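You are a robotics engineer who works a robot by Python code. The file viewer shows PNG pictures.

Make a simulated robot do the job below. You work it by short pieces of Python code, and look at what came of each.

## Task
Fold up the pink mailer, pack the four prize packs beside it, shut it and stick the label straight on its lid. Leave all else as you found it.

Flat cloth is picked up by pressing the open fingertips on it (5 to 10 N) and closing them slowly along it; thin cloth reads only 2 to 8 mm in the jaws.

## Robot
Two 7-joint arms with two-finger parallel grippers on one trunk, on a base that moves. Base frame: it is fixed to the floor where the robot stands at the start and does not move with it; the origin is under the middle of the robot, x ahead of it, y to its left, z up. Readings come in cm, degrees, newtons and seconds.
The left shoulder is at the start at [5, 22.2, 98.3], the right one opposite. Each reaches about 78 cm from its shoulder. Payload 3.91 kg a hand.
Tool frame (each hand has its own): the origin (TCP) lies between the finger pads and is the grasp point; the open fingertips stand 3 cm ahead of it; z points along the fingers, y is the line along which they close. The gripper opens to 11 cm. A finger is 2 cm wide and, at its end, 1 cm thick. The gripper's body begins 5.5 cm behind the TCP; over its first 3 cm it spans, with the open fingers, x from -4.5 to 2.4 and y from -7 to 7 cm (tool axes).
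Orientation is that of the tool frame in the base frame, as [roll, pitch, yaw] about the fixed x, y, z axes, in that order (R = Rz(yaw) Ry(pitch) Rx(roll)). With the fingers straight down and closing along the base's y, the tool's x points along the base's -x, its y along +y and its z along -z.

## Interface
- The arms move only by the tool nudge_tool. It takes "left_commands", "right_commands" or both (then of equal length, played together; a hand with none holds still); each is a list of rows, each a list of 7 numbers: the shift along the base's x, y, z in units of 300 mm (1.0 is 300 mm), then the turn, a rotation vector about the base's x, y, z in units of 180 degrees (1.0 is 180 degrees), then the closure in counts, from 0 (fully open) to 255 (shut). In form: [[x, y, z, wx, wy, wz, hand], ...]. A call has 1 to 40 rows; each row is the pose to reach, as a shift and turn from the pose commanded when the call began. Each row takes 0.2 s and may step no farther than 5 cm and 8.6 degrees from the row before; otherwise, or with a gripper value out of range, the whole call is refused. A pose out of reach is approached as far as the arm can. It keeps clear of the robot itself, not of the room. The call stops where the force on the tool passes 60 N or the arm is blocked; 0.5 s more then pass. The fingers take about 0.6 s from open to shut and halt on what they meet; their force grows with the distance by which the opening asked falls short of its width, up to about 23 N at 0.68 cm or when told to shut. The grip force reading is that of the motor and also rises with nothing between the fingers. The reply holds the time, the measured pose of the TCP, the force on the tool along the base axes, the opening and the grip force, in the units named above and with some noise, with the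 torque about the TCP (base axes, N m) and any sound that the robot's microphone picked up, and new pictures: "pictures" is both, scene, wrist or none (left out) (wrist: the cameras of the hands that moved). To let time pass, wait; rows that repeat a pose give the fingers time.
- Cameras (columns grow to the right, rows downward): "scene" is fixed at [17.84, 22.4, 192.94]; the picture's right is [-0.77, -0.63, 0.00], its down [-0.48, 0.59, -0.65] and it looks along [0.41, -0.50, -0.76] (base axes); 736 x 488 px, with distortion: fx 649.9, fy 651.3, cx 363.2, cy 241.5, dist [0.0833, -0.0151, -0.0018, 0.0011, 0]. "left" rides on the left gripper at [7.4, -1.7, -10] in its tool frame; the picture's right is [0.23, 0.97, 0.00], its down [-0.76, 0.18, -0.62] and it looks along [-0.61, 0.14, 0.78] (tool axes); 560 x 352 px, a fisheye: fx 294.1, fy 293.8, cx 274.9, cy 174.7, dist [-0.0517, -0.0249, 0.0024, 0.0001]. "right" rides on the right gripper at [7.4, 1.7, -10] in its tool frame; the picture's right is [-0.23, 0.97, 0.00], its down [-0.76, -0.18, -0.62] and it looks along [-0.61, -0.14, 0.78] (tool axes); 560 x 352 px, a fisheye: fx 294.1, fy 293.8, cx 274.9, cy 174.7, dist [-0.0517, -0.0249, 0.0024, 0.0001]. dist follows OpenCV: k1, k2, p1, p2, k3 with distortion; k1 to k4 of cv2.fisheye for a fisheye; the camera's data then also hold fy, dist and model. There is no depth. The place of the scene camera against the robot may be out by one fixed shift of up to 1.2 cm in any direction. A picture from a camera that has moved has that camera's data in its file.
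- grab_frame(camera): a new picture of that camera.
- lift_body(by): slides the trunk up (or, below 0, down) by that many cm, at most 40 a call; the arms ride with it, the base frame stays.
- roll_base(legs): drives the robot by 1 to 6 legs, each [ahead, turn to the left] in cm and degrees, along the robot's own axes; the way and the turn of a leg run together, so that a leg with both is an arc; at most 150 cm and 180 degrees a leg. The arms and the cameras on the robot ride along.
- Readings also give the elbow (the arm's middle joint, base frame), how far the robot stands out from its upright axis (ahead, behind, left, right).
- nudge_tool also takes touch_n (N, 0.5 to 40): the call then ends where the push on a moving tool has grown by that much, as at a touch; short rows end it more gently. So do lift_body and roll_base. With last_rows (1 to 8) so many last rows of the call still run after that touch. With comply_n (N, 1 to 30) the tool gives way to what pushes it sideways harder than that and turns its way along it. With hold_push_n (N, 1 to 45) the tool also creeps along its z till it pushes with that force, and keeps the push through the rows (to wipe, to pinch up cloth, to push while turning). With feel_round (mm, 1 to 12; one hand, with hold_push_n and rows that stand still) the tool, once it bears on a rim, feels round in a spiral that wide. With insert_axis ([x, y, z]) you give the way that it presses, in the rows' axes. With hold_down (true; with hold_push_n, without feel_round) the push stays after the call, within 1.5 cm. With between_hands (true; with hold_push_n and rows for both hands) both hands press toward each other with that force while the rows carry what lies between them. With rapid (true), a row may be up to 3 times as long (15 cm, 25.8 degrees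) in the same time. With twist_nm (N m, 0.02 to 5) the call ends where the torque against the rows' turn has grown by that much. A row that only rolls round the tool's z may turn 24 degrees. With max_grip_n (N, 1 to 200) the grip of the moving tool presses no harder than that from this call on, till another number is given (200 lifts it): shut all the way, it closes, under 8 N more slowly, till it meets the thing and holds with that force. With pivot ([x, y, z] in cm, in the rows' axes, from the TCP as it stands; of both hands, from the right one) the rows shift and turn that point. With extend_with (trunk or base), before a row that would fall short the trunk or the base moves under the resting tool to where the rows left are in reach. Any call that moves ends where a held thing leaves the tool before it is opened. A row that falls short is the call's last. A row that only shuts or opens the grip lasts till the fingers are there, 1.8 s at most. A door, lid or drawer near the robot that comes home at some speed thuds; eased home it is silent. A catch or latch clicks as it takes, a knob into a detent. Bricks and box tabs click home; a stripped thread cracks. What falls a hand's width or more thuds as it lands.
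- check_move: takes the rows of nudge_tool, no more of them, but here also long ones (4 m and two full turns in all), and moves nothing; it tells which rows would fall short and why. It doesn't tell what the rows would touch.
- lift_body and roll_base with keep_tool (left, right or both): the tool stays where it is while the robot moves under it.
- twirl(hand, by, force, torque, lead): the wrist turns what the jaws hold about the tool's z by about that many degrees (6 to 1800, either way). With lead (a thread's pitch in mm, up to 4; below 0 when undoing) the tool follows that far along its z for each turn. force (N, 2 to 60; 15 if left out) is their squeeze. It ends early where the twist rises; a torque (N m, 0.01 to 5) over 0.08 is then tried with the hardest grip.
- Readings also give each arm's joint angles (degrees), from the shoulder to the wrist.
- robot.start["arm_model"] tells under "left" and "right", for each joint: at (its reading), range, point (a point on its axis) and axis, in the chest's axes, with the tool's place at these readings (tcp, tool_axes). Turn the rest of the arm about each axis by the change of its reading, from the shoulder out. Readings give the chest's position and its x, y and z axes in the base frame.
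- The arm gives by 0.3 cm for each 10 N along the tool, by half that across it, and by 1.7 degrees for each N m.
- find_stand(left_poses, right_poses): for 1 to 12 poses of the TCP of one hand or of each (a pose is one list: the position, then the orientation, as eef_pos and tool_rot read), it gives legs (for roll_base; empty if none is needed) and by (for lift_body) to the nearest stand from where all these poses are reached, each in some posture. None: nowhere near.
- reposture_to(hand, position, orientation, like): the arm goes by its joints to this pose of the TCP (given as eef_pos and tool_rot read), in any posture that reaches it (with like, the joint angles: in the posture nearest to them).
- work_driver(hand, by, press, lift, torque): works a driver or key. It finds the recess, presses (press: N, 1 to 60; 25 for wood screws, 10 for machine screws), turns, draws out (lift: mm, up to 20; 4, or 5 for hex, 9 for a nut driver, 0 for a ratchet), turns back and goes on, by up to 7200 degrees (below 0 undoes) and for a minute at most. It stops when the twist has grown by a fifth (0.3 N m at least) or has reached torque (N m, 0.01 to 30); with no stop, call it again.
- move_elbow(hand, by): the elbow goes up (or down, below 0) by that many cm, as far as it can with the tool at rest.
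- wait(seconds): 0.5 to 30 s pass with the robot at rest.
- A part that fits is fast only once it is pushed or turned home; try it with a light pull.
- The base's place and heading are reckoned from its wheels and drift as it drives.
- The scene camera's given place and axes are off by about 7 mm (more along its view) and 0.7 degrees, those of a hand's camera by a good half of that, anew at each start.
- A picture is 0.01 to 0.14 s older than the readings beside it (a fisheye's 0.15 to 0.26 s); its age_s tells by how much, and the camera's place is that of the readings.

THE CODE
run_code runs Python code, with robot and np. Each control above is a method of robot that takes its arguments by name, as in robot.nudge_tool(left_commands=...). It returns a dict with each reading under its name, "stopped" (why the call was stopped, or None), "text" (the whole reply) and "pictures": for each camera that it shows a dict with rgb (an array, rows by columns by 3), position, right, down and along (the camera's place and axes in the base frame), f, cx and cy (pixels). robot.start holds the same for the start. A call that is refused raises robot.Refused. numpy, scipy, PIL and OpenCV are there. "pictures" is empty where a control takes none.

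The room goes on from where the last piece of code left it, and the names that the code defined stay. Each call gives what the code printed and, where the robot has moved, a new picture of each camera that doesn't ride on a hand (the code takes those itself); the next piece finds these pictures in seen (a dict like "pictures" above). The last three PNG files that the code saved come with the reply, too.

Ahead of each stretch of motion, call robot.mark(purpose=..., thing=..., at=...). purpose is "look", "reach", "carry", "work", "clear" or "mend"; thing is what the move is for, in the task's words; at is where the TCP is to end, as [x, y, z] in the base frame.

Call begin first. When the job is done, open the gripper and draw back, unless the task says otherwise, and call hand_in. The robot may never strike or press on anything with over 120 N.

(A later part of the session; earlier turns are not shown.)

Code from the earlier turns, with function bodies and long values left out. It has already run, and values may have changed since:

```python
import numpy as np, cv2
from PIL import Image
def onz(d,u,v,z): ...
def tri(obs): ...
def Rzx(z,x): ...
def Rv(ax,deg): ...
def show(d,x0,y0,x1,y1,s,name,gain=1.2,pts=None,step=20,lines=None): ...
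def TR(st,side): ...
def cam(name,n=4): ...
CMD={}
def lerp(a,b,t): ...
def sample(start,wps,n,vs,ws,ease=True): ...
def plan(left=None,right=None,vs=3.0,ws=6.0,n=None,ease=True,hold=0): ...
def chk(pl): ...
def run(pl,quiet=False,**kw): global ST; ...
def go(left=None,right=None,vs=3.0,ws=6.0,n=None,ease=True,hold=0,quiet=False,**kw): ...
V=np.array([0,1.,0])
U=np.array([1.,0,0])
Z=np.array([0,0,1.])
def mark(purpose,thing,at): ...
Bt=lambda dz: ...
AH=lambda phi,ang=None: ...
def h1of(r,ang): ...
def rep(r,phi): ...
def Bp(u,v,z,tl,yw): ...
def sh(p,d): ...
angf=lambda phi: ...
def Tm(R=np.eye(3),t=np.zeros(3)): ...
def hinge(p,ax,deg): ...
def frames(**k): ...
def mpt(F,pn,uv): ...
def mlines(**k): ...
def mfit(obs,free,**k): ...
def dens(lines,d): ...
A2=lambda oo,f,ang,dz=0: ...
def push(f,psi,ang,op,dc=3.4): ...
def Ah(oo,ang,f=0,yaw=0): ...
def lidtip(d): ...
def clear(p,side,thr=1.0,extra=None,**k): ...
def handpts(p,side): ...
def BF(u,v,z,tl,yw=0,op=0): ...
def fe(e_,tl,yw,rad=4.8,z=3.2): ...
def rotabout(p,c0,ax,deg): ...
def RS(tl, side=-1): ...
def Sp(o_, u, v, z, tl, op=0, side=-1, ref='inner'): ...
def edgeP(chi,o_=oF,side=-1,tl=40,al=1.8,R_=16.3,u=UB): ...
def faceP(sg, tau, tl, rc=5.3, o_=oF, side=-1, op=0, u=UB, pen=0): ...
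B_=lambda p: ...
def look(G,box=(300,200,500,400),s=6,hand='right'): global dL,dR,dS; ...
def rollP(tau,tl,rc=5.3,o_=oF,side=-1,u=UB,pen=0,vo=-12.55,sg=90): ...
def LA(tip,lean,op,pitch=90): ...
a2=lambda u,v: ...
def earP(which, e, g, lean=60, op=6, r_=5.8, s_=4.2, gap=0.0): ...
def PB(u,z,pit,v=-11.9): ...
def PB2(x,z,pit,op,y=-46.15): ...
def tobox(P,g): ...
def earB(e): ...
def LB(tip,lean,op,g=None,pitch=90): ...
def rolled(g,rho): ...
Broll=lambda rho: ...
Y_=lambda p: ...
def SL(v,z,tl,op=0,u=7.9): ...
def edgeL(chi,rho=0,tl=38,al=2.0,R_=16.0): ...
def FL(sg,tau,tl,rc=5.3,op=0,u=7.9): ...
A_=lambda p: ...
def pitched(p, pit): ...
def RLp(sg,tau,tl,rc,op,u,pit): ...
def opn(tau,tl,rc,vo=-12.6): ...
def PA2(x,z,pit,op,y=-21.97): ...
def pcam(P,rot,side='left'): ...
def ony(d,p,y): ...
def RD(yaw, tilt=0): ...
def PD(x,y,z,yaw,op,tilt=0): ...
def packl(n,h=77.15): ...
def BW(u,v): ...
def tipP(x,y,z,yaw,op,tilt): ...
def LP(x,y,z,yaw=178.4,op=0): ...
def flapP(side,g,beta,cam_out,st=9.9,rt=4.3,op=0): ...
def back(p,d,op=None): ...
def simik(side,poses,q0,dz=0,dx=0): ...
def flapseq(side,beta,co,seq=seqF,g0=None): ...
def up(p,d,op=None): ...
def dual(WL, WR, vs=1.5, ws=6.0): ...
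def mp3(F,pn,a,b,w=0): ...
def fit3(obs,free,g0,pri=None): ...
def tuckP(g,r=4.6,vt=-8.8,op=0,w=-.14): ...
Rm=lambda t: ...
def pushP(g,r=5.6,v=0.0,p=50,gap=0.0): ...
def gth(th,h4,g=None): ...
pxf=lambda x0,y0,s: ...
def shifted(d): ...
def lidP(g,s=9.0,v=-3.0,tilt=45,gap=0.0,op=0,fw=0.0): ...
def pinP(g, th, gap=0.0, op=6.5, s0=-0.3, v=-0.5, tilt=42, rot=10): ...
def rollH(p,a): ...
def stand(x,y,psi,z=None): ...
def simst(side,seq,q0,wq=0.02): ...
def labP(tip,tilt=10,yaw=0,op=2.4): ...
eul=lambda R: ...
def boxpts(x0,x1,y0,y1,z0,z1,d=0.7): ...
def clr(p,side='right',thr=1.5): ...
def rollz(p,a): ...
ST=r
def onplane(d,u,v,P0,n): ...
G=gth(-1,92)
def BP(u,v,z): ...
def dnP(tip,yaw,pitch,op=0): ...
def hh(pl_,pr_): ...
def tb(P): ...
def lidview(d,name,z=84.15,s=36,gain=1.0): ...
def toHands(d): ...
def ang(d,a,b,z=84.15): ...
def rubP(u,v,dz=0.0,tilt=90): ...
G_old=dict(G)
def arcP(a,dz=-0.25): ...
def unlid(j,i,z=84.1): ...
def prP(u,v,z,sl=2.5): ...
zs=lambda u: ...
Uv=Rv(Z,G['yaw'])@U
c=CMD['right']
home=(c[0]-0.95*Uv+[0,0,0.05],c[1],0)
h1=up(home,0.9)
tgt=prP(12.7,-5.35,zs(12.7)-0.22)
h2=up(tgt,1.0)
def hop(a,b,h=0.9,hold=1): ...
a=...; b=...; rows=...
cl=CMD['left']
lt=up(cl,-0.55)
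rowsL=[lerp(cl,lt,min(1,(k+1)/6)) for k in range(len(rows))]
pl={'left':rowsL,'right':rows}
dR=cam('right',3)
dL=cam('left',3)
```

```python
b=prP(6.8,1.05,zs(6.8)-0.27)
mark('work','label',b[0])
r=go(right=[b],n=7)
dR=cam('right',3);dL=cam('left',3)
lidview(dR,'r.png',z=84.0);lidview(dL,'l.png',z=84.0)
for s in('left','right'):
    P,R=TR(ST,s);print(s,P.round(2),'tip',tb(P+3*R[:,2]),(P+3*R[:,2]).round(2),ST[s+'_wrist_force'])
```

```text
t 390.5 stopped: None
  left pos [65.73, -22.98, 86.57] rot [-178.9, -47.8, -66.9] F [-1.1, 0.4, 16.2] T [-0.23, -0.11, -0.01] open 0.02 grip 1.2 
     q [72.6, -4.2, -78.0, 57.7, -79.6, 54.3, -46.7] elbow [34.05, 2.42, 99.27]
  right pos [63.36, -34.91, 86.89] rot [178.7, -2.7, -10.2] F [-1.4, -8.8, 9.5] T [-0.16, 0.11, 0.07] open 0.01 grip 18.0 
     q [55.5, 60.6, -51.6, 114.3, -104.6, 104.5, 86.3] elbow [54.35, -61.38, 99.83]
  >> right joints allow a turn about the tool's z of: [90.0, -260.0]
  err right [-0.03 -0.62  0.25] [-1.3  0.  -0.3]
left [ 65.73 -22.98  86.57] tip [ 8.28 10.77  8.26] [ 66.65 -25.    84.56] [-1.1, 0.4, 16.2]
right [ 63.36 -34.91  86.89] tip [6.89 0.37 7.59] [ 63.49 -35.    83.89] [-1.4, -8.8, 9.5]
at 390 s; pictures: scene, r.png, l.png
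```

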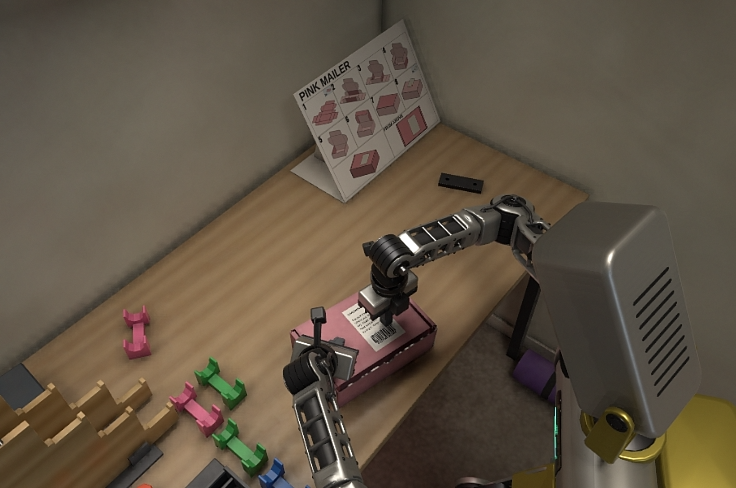

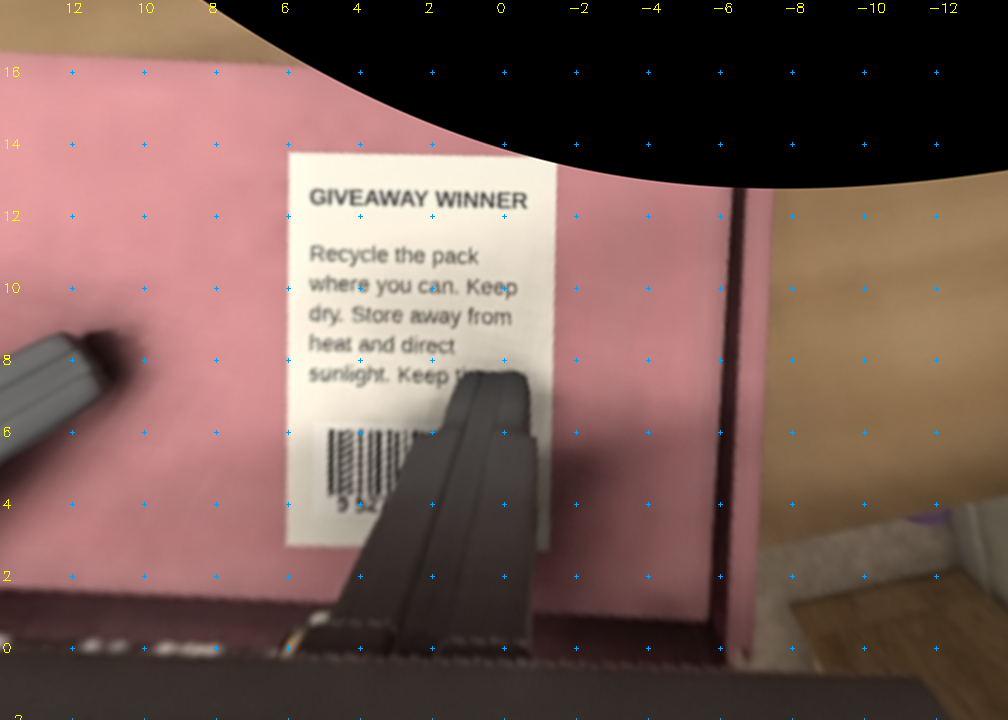

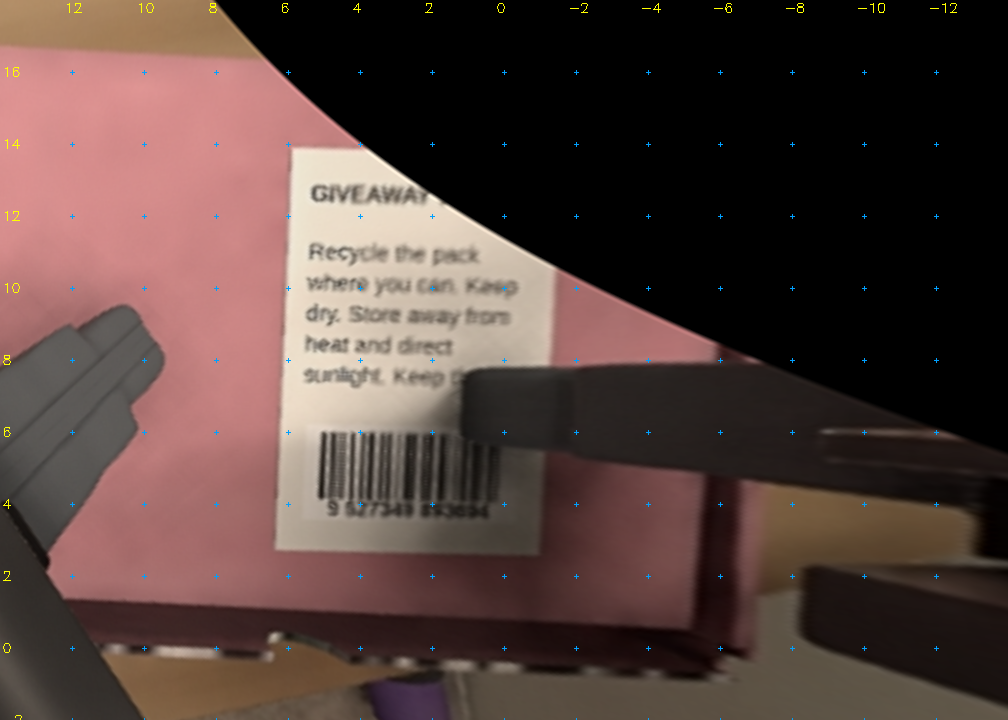

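```python
spots=[(5.0,-.5),(3.3,-.5),(3.3,2.3),(5.65,2.3),(8.0,2.3),(10.35,2.3),(12.7,2.3),(12.7,5.1),(10.35,5.1),(8.0,5.1),(5.65,5.1),(3.3,5.1)]
dab=lambda u,v:prP(u+.03,v+.35,zs(u)-0.35)
a=CMD['right'];rows=[]
# first: unload the sideways pull while lifting
a0=(a[0]-0.35*(Rv(Z,G['yaw'])@V),a[1],0)
rows=[up(a0,1.0)]
a=a0
for k,(u,v) in enumerate(spots[:3]):
    b=dab(u,v);h=hop(a,b,h=1.2,hold=1 if k<2 else 0);rows+=h[1:] if k==0 else h;a=b
cl=CMD['left']
l1=up(cl,3.0);l2=(cl[0]+[-2.5,5,8],cl[1],3);l3=(cl[0]+[-8,13,15],cl[1],11)
rowsL=sample(cl,[l1,l2,l3],len(rows),3.0,6.0)
pl={'left':rowsL,'right':rows}
print(len(rows));chk(pl)
print([hh(p,q) for p,q in zip(rowsL,rows)],[hh(l3,dab(*s)) for s in spots[6:9]])
```

```text
14
every row is in reach
[4.6, 4.9, 5.4, 5.9, 6.0, 6.8, 7.4, 8.2, 9.0, 9.8, 10.4, 9.3, 9.8, 10.8] [16.7, 14.0, 13.5]
at 390 s; pictures: scene
```

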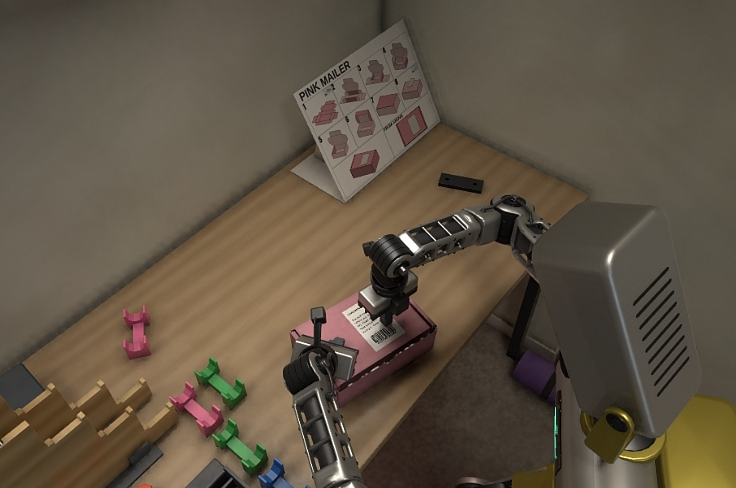

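```python
mark('work','label',b[0])
r=run(pl)
dR=cam('right',3);dL=cam('left',3)
lidview(dR,'r.png',z=83.8);show(dL,0,0,560,352,2,'l.png',gain=1.0,step=40)
for s in('right',):
    P,R=TR(ST,s);print(s,P.round(2),'tip',tb(P+3*R[:,2]),(P+3*R[:,2]).round(2),ST[s+'_wrist_force'])
```

```text
t 393.7 stopped: None
  left pos [57.65, -9.94, 100.62] rot [-179.3, -46.5, -66.7] F [-0.2, -0.3, 0.3] T [0.0, 0.01, 0.0] open 10.99 grip 0.0 
     q [83.5, 22.5, -69.0, 84.3, -71.0, 69.6, -37.5] elbow [27.3, 14.6, 105.44]
  right pos [60.48, -32.39, 86.75] rot [179.1, -2.8, -10.3] F [0.8, -5.2, 13.0] T [-0.13, 0.08, -0.01] open 0.01 grip 18.6 
     q [58.0, 57.5, -55.7, 118.8, -104.4, 104.6, 94.4] elbow [55.14, -59.84, 99.61]
  >> left joints allow a turn about the tool's z of: [130.0, -260.0]
  >> right joints allow a turn about the tool's z of: [80.0, -260.0]
  err left [-0.13 -0.15  0.54] [-0.1 -0.5 -0.1]
  err right [ 0.23 -0.27  0.33] [-0.9 -0.1 -0.4]
right [ 60.48 -32.39  86.75] tip [3.62 2.38 7.45] [ 60.62 -32.46  83.75] [0.8, -5.2, 13.0]
at 394 s; pictures: scene, r.png, l.png
```

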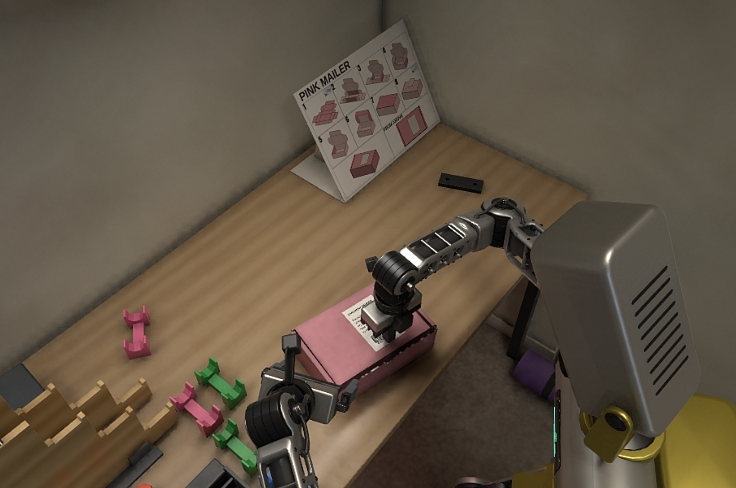

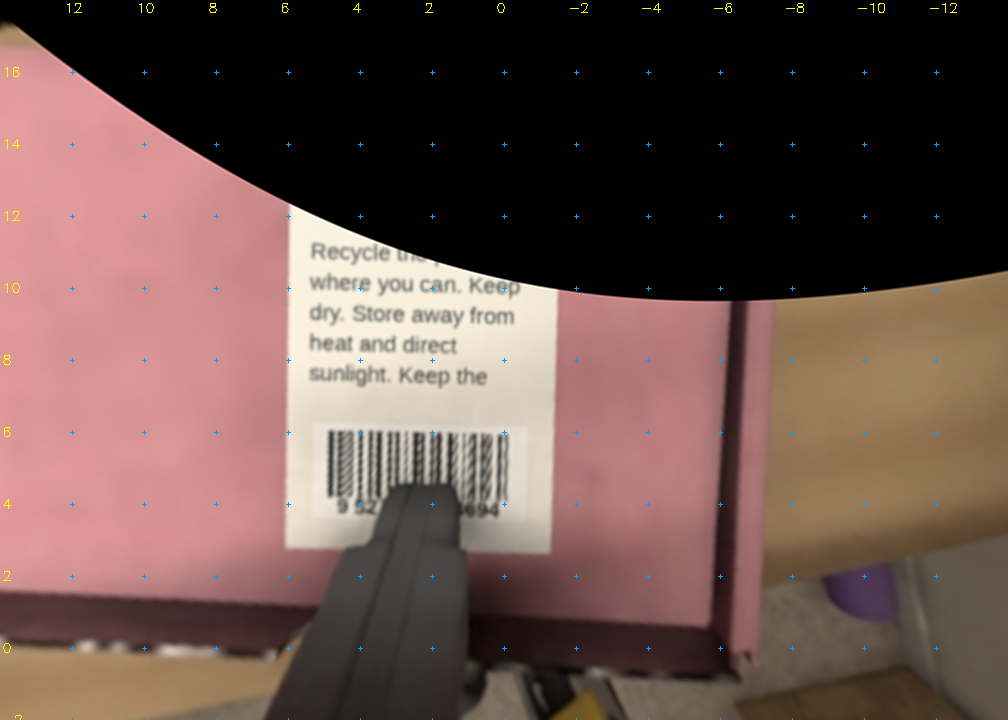

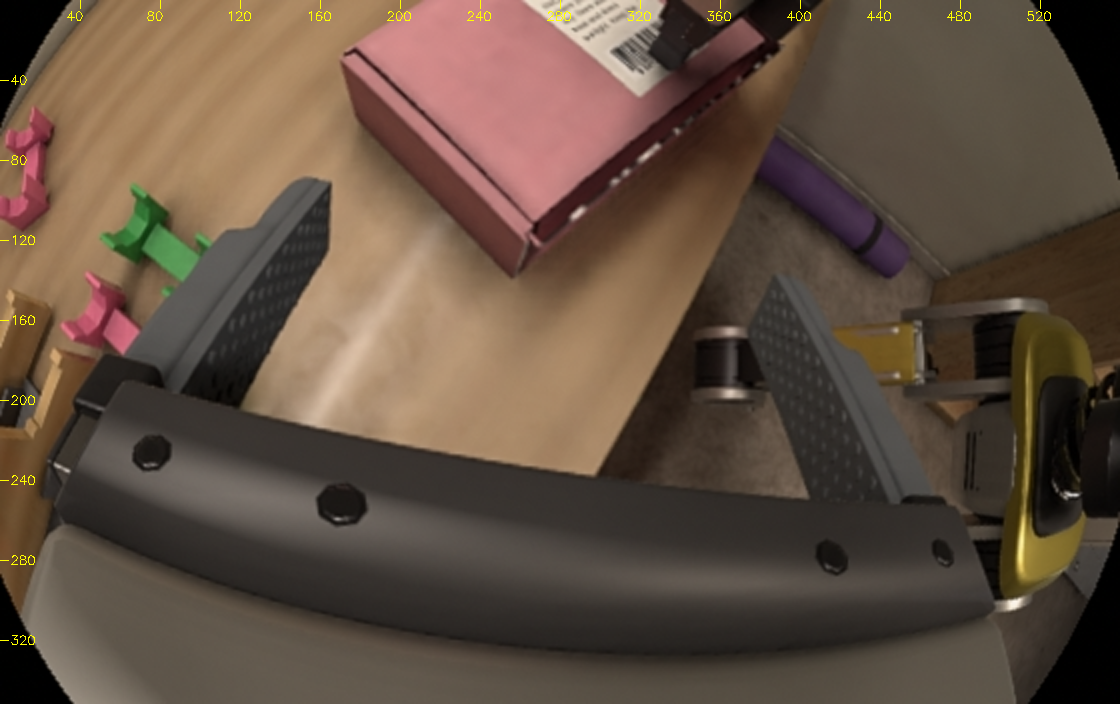

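```python
dab=lambda u,v:prP(u-.1,v+.3,zs(u)-0.29)
for part in (spots[3:8],spots[8:]):
    a=CMD['right'];rows=[]
    for k,(u,v) in enumerate(part):
        b=dab(u,v);rows+=hop(a,b,h=1.1,hold=1 if k<len(part)-1 else 0);a=b
    mark('work','label',b[0])
    r=run({'right':rows})
    P,R=TR(ST,'right');print('tip',tb(P+3*R[:,2]),(P+3*R[:,2]).round(2),ST['right_wrist_force'])
    if r['stopped']: break
dR=cam('right',3);dL=cam('left',3)
lidview(dR,'r.png',z=83.8);show(dL,0,0,560,352,2,'l.png',gain=1.0,step=40)
```

```text
t 398.8 stopped: None
  left pos [57.65, -9.93, 100.63] rot [-179.2, -46.5, -66.6] F [-0.6, -0.2, -0.5] T [0.02, -0.01, 0.02] open 10.99 grip 0.0 
     q [83.5, 22.4, -69.0, 84.3, -71.0, 69.6, -37.5] elbow [27.3, 14.6, 105.44]
  right pos [69.63, -31.34, 87.03] rot [179.3, -2.5, -10.2] F [-1.6, -1.7, 8.6] T [-0.03, 0.15, -0.02] open 0.01 grip 18.2 
     q [63.4, 51.0, -56.2, 95.9, -108.1, 103.9, 77.5] elbow [56.71, -56.07, 99.72]
  >> right joints allow a turn about the tool's z of: [100.0, -250.0]
  err right [-0.22 -0.33  0.16] [-0.7  0.1 -0.3]
tip [12.44  5.    7.73] [ 69.75 -31.4   84.03] [-1.6, -1.7, 8.6]
t 402.8 stopped: None
  left pos [57.8, -9.92, 100.51] rot [-179.3, -46.6, -66.6] F [-0.2, 0.4, 0.0] T [-0.01, 0.02, 0.01] open 10.99 grip 0.0 
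     q [83.6, 22.4, -69.0, 84.2, -70.9, 69.7, -37.5] elbow [27.43, 14.58, 105.27]
  right pos [60.88, -29.72, 86.76] rot [179.6, -2.8, -10.3] F [1.6, 0.8, 11.7] T [0.06, 0.0, -0.02] open 0.01 grip 18.4 
     q [62.8, 53.4, -60.5, 115.5, -104.4, 103.7, 96.2] elbow [55.89, -57.52, 99.68]
  >> right joints allow a turn about the tool's z of: [80.0, -270.0]
  err right [ 0.29 -0.33  0.28] [-0.4 -0.2 -0.4]
tip [3.56 5.1  7.46] [ 61.02 -29.77  83.76] [1.6, 0.8, 11.7]
at 403 s; pictures: scene, r.png, l.png
```

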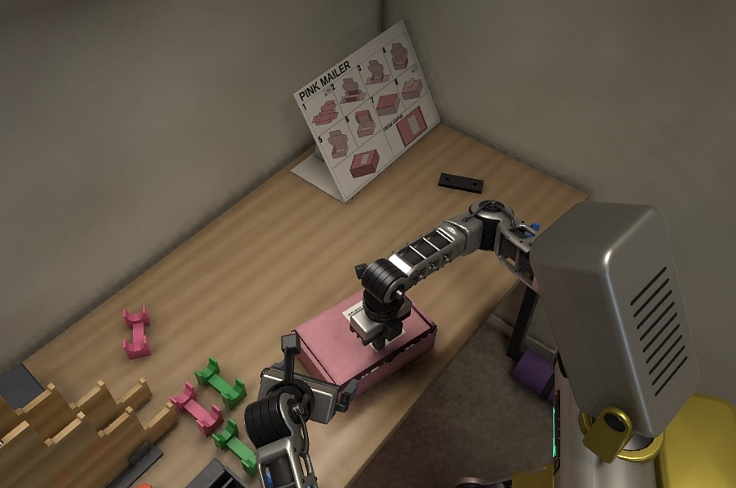

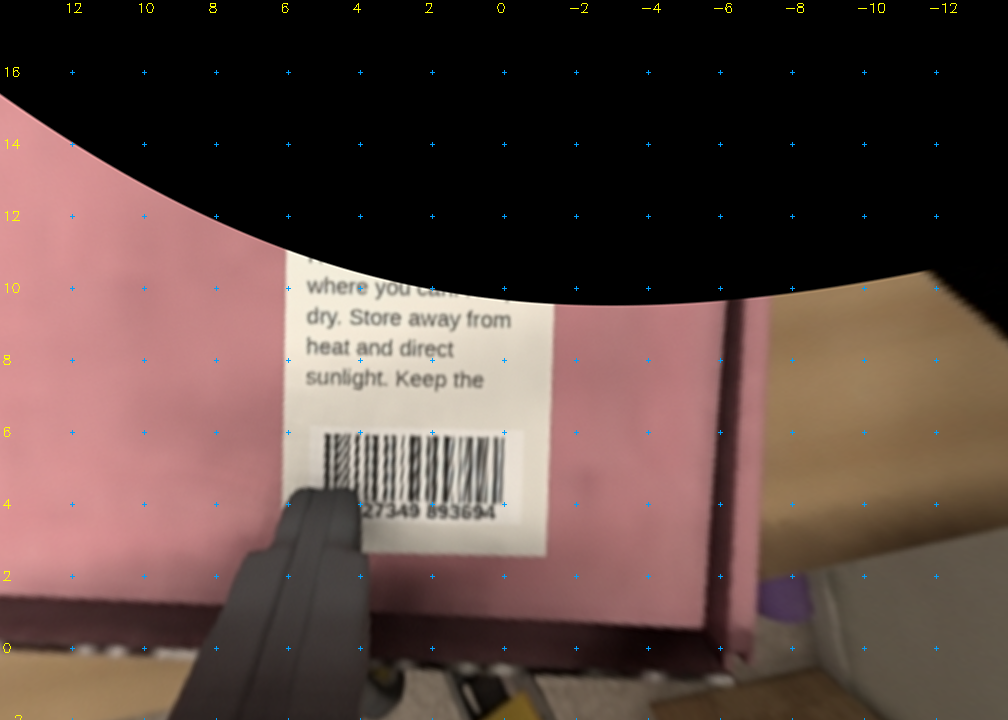

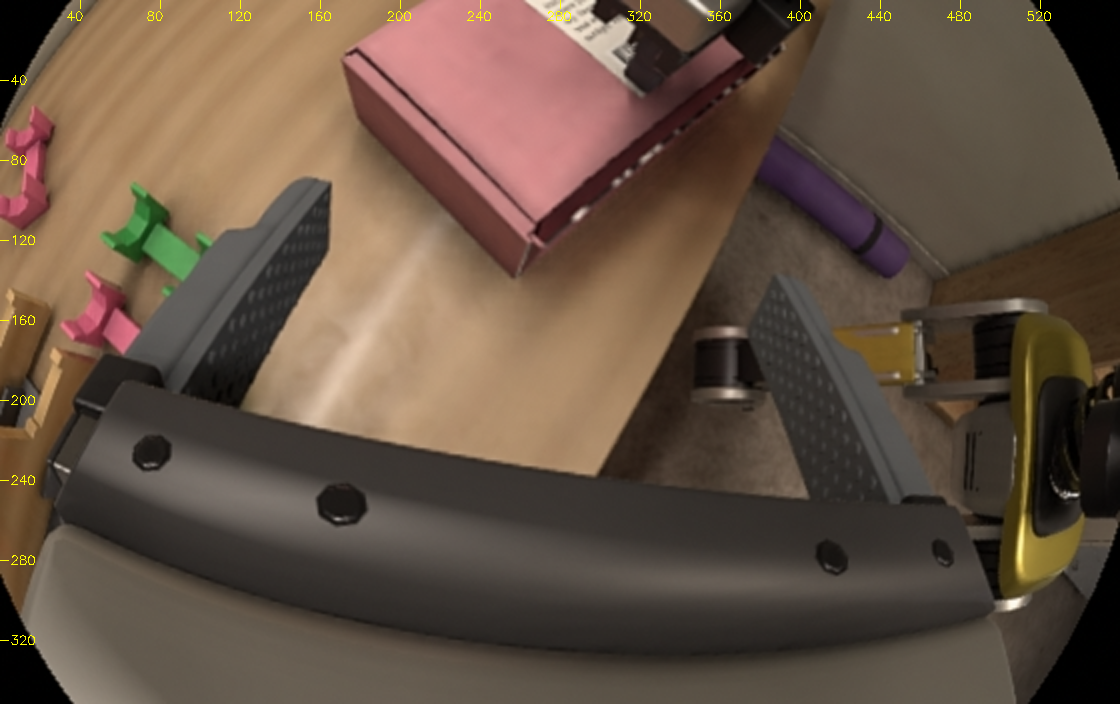

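```python
c=CMD['right']
w1=up(c,3.0)
w2=(c[0]+[0,-5,8],Rv(U,10)@c[1],4)
w3=(c[0]+[0,-20,13],Rv(U,30)@c[1],11)
pl=plan(right=[w1,w2,w3],vs=3.0,ws=5)
chk(pl);print(len(pl['right']))
```

```text
every row is in reach
9
at 403 s; pictures: scene
```

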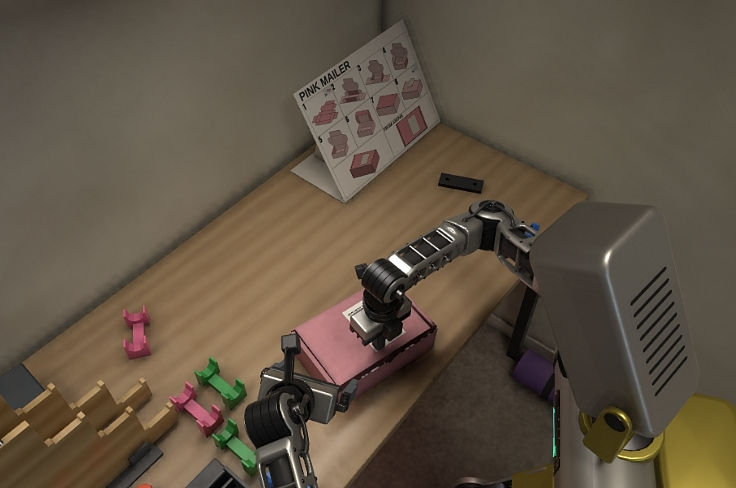

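```python
mark('clear','pink mailer',w3[0])
r=run(pl)
dS=cam('scene',6);dR=cam('right',3);dL=cam('left',3)
show(dS,270,260,460,420,5,'s.png',gain=1.3,step=10)
show(dR,0,0,560,352,2,'r.png',gain=1.0,step=40)
show(dL,0,0,560,352,2,'l.png',gain=1.0,step=40)
```

```text
t 405.1 stopped: None
  left pos [57.67, -9.89, 100.53] rot [-179.3, -46.5, -66.7] F [0.5, -0.1, -0.3] T [0.01, 0.03, 0.02] open 10.99 grip 0.2 
     q [83.6, 22.4, -69.0, 84.2, -70.9, 69.7, -37.5] elbow [27.43, 14.58, 105.27]
  right pos [60.69, -49.61, 99.5] rot [-150.9, 2.9, -10.1] F [0.1, 0.6, 0.1] T [0.01, 0.02, 0.01] open 10.98 grip 0.1 
     q [65.5, 113.0, -55.7, 117.7, -54.8, 75.8, 47.4] elbow [36.15, -74.97, 112.8]
  >> right joints allow a turn about the tool's z of: [170.0, -220.0]
  err right [ 0.1  -0.22  0.02] [-0.4  0.2 -0.2]
at 405 s; pictures: scene, s.png, r.png, l.png
```

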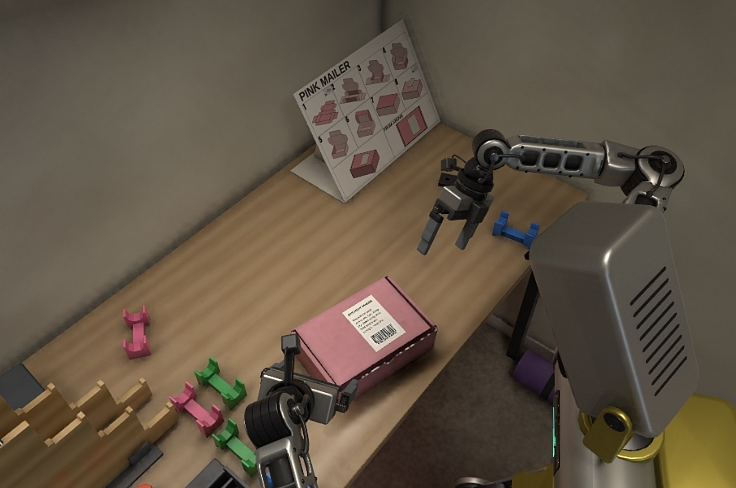

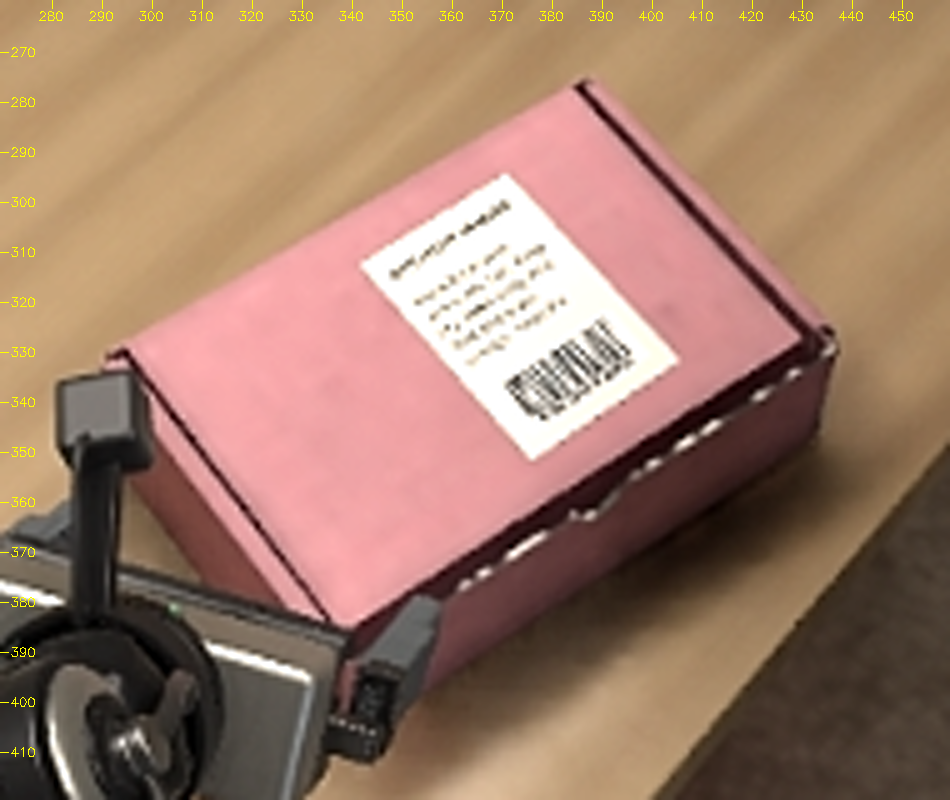

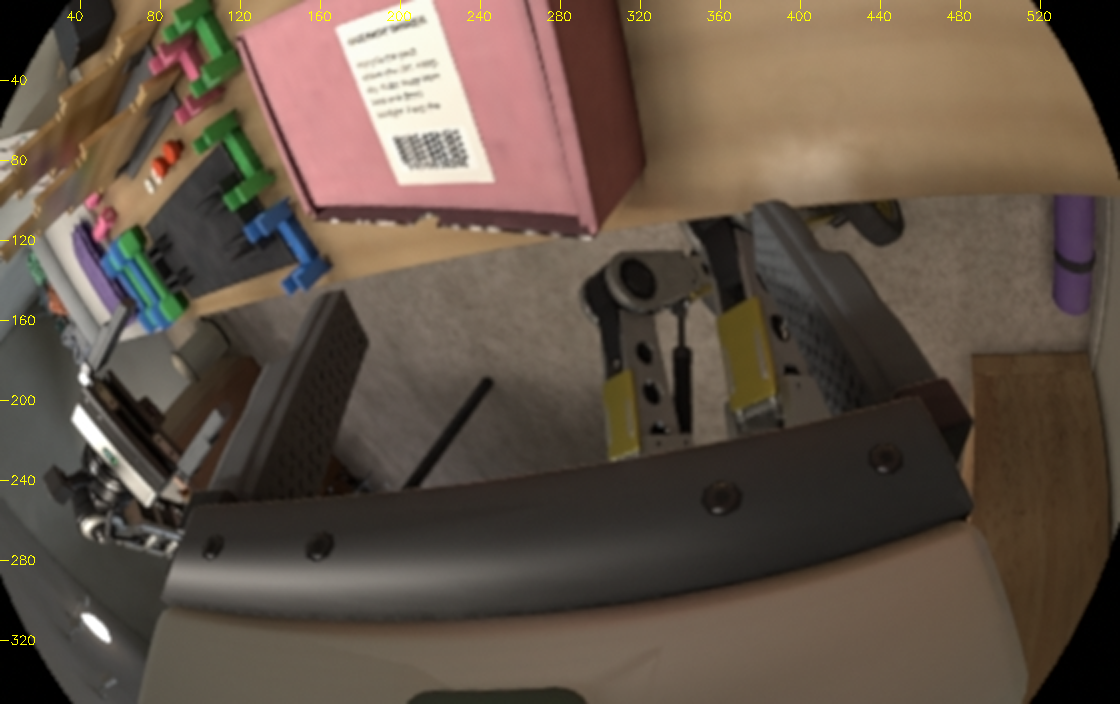

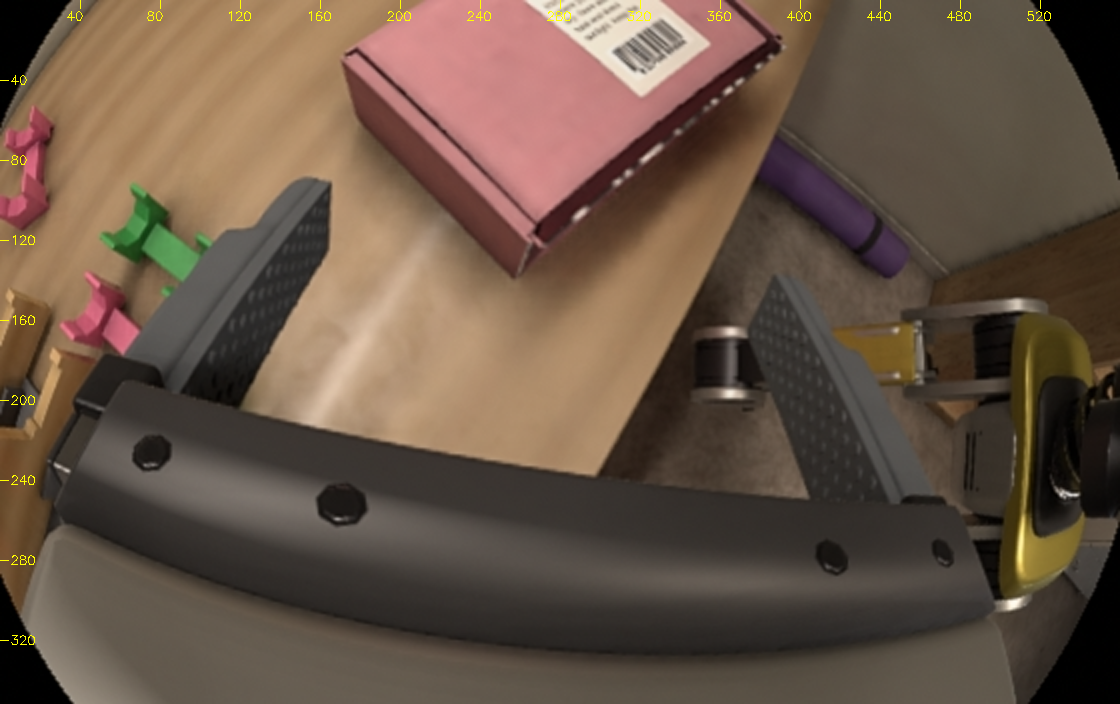

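```python
Gk=dict(G);G.update(G_old);Sh=toHands(dS);G.update(Gk)
ps=pxf(270,260,5);pl2=pxf(0,0,2)
obs=[(Sh,'base',(0.0,-12.4,-0.2),ps(822,432)),(Sh,'base',(16.1,-12.4,7.85),ps(594,76)),(Sh,'base',(0.1,-12.4,7.85),ps(836,338)),
     (dL,'base',(0.0,12.4,-0.2),pl2(517,277)),(dL,'base',(16.1,12.4,7.85),pl2(343,60)),(dR,'base',(0.0,-12.4,-0.2),pl2(646,163))]
Gf=fit3(obs,['x','y','yaw'],G);G.update({k:Gf[k] for k in('x','y','yaw')})
lidview(Sh,'s.png',z=83.95,gain=1.0)
for nm,o in (('label near-left',[(Sh,*ps(534,461)),(dL,*pl2(640,96)),(dR,*pl2(399,185))]),('label near-right',[(Sh,*ps(679,360)),(dL,*pl2(710,43)),(dR,*pl2(495,182))]),('label far-left',[(Sh,*ps(361,263)),(dR,*pl2(335,28))]),
             ('lid front-right',[(Sh,*ps(801,341)),(dR,*pl2(581,216))]),('lid front-left',[(dL,*pl2(534,224)),(dR,*pl2(312,207))])):
    P,res=tri(o);print(nm,tb(P),P[2],res)
C=[tb(onz(Sh,*ps(*p),z)) for p,z in(((361,263),84.1),((506,173),84.1),((679,360),83.75),((534,461),83.75))]
print(C,'centre',np.mean(C,0))
e=(C[0]-C[3])+(C[1]-C[2]);print('label angle',np.degrees(np.arctan2(e[1],e[0])))
print('front right corner',BP(0,-12.4,76))
S0=robot.start['pictures']['scene']['rgb']
Image.fromarray(np.vstack([np.clip(S0*1.3,0,255).astype(np.uint8),np.clip(dS['rgb']*1.3,0,255).astype(np.uint8)])).resize((1104,1464)).save('cmp.png')
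```

```text
{'x': 57.62, 'y': -28.89, 'yaw': -12.5} res cm [-0.05, 0.28, 0.07, -0.06, -0.04, -0.38, 0.07, 0.33, -0.03, -0.26, -0.02, -0.02, 0.0, 0.0, -0.0]
label near-left [2.43 1.   7.39] 83.69 [0.06, 0.29, 0.24]
label near-right [ 2.68 -6.55  7.4 ] 83.7 [0.09, 0.21, 0.28]
label far-left [13.69  1.26  7.75] 84.05 [0.21, 0.21]
lid front-right [  0.57 -11.34   7.27] 83.57 [0.21, 0.21]
lid front-left [ 0.65 11.53  7.47] 83.77 [0.18, 0.18]
[array([13.89,  1.33,  7.8 ]), array([14.13, -6.2 ,  7.8 ]), array([ 2.77, -6.54,  7.45]), array([2.38, 0.97, 7.45])] centre [ 8.2925 -2.61    7.625 ]
label angle 1.753149458444013
front right corner [ 54.93379944 -40.9970133   76.        ]
at 405 s; pictures: s.png, cmp.png
```

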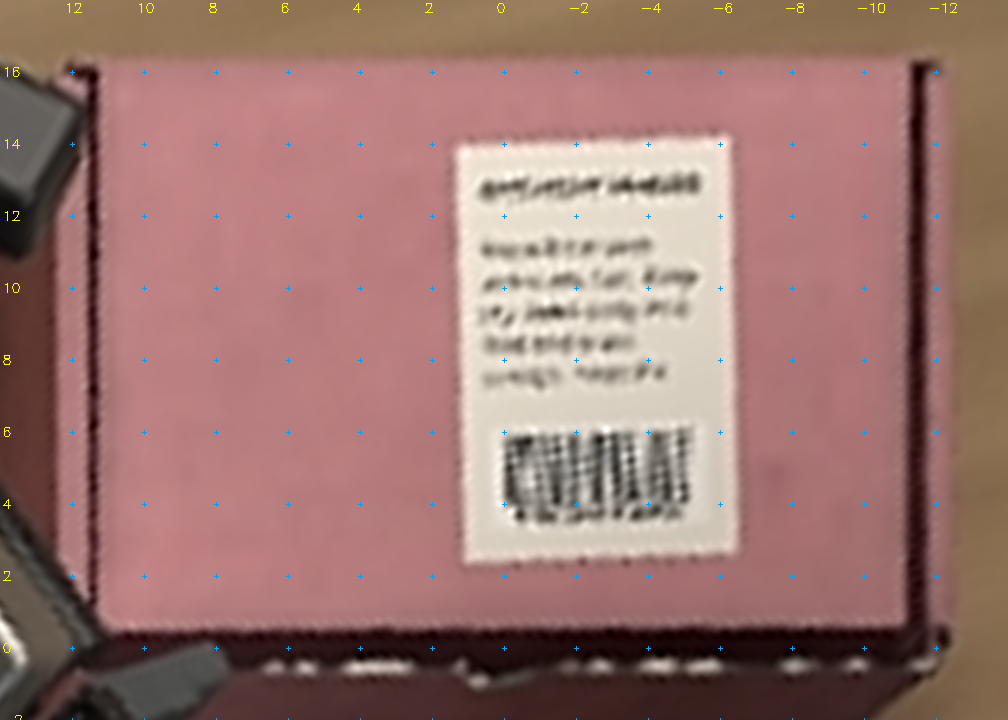

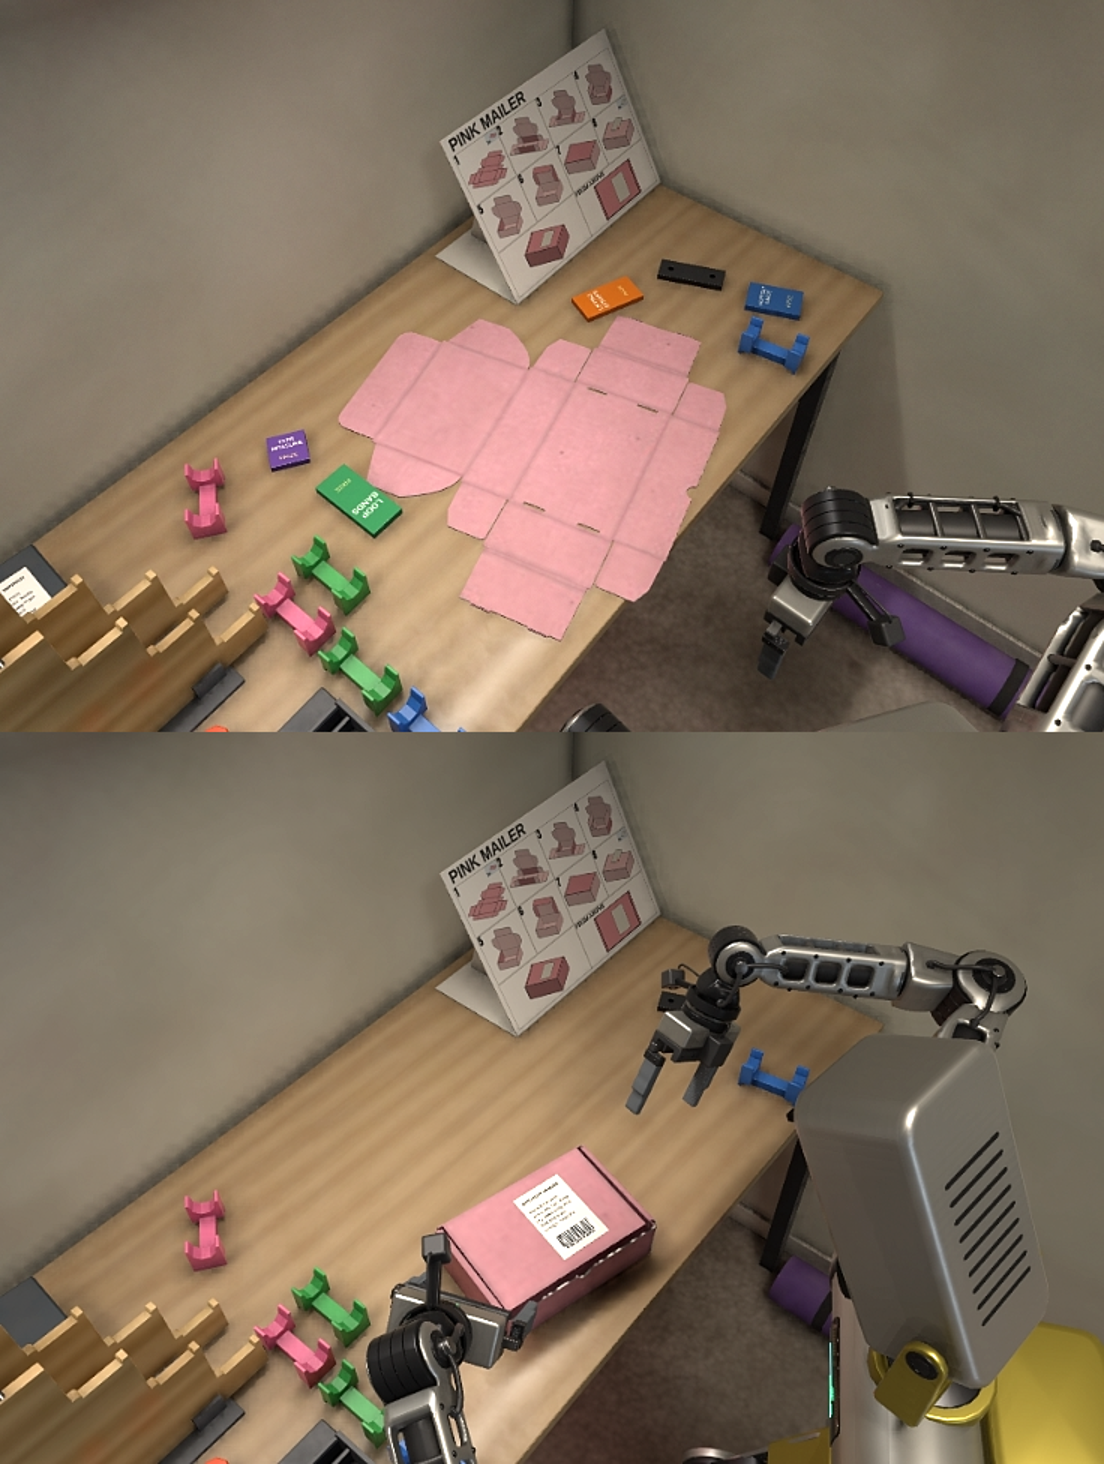

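Request:
hand_in()

```text
Handed in.
```

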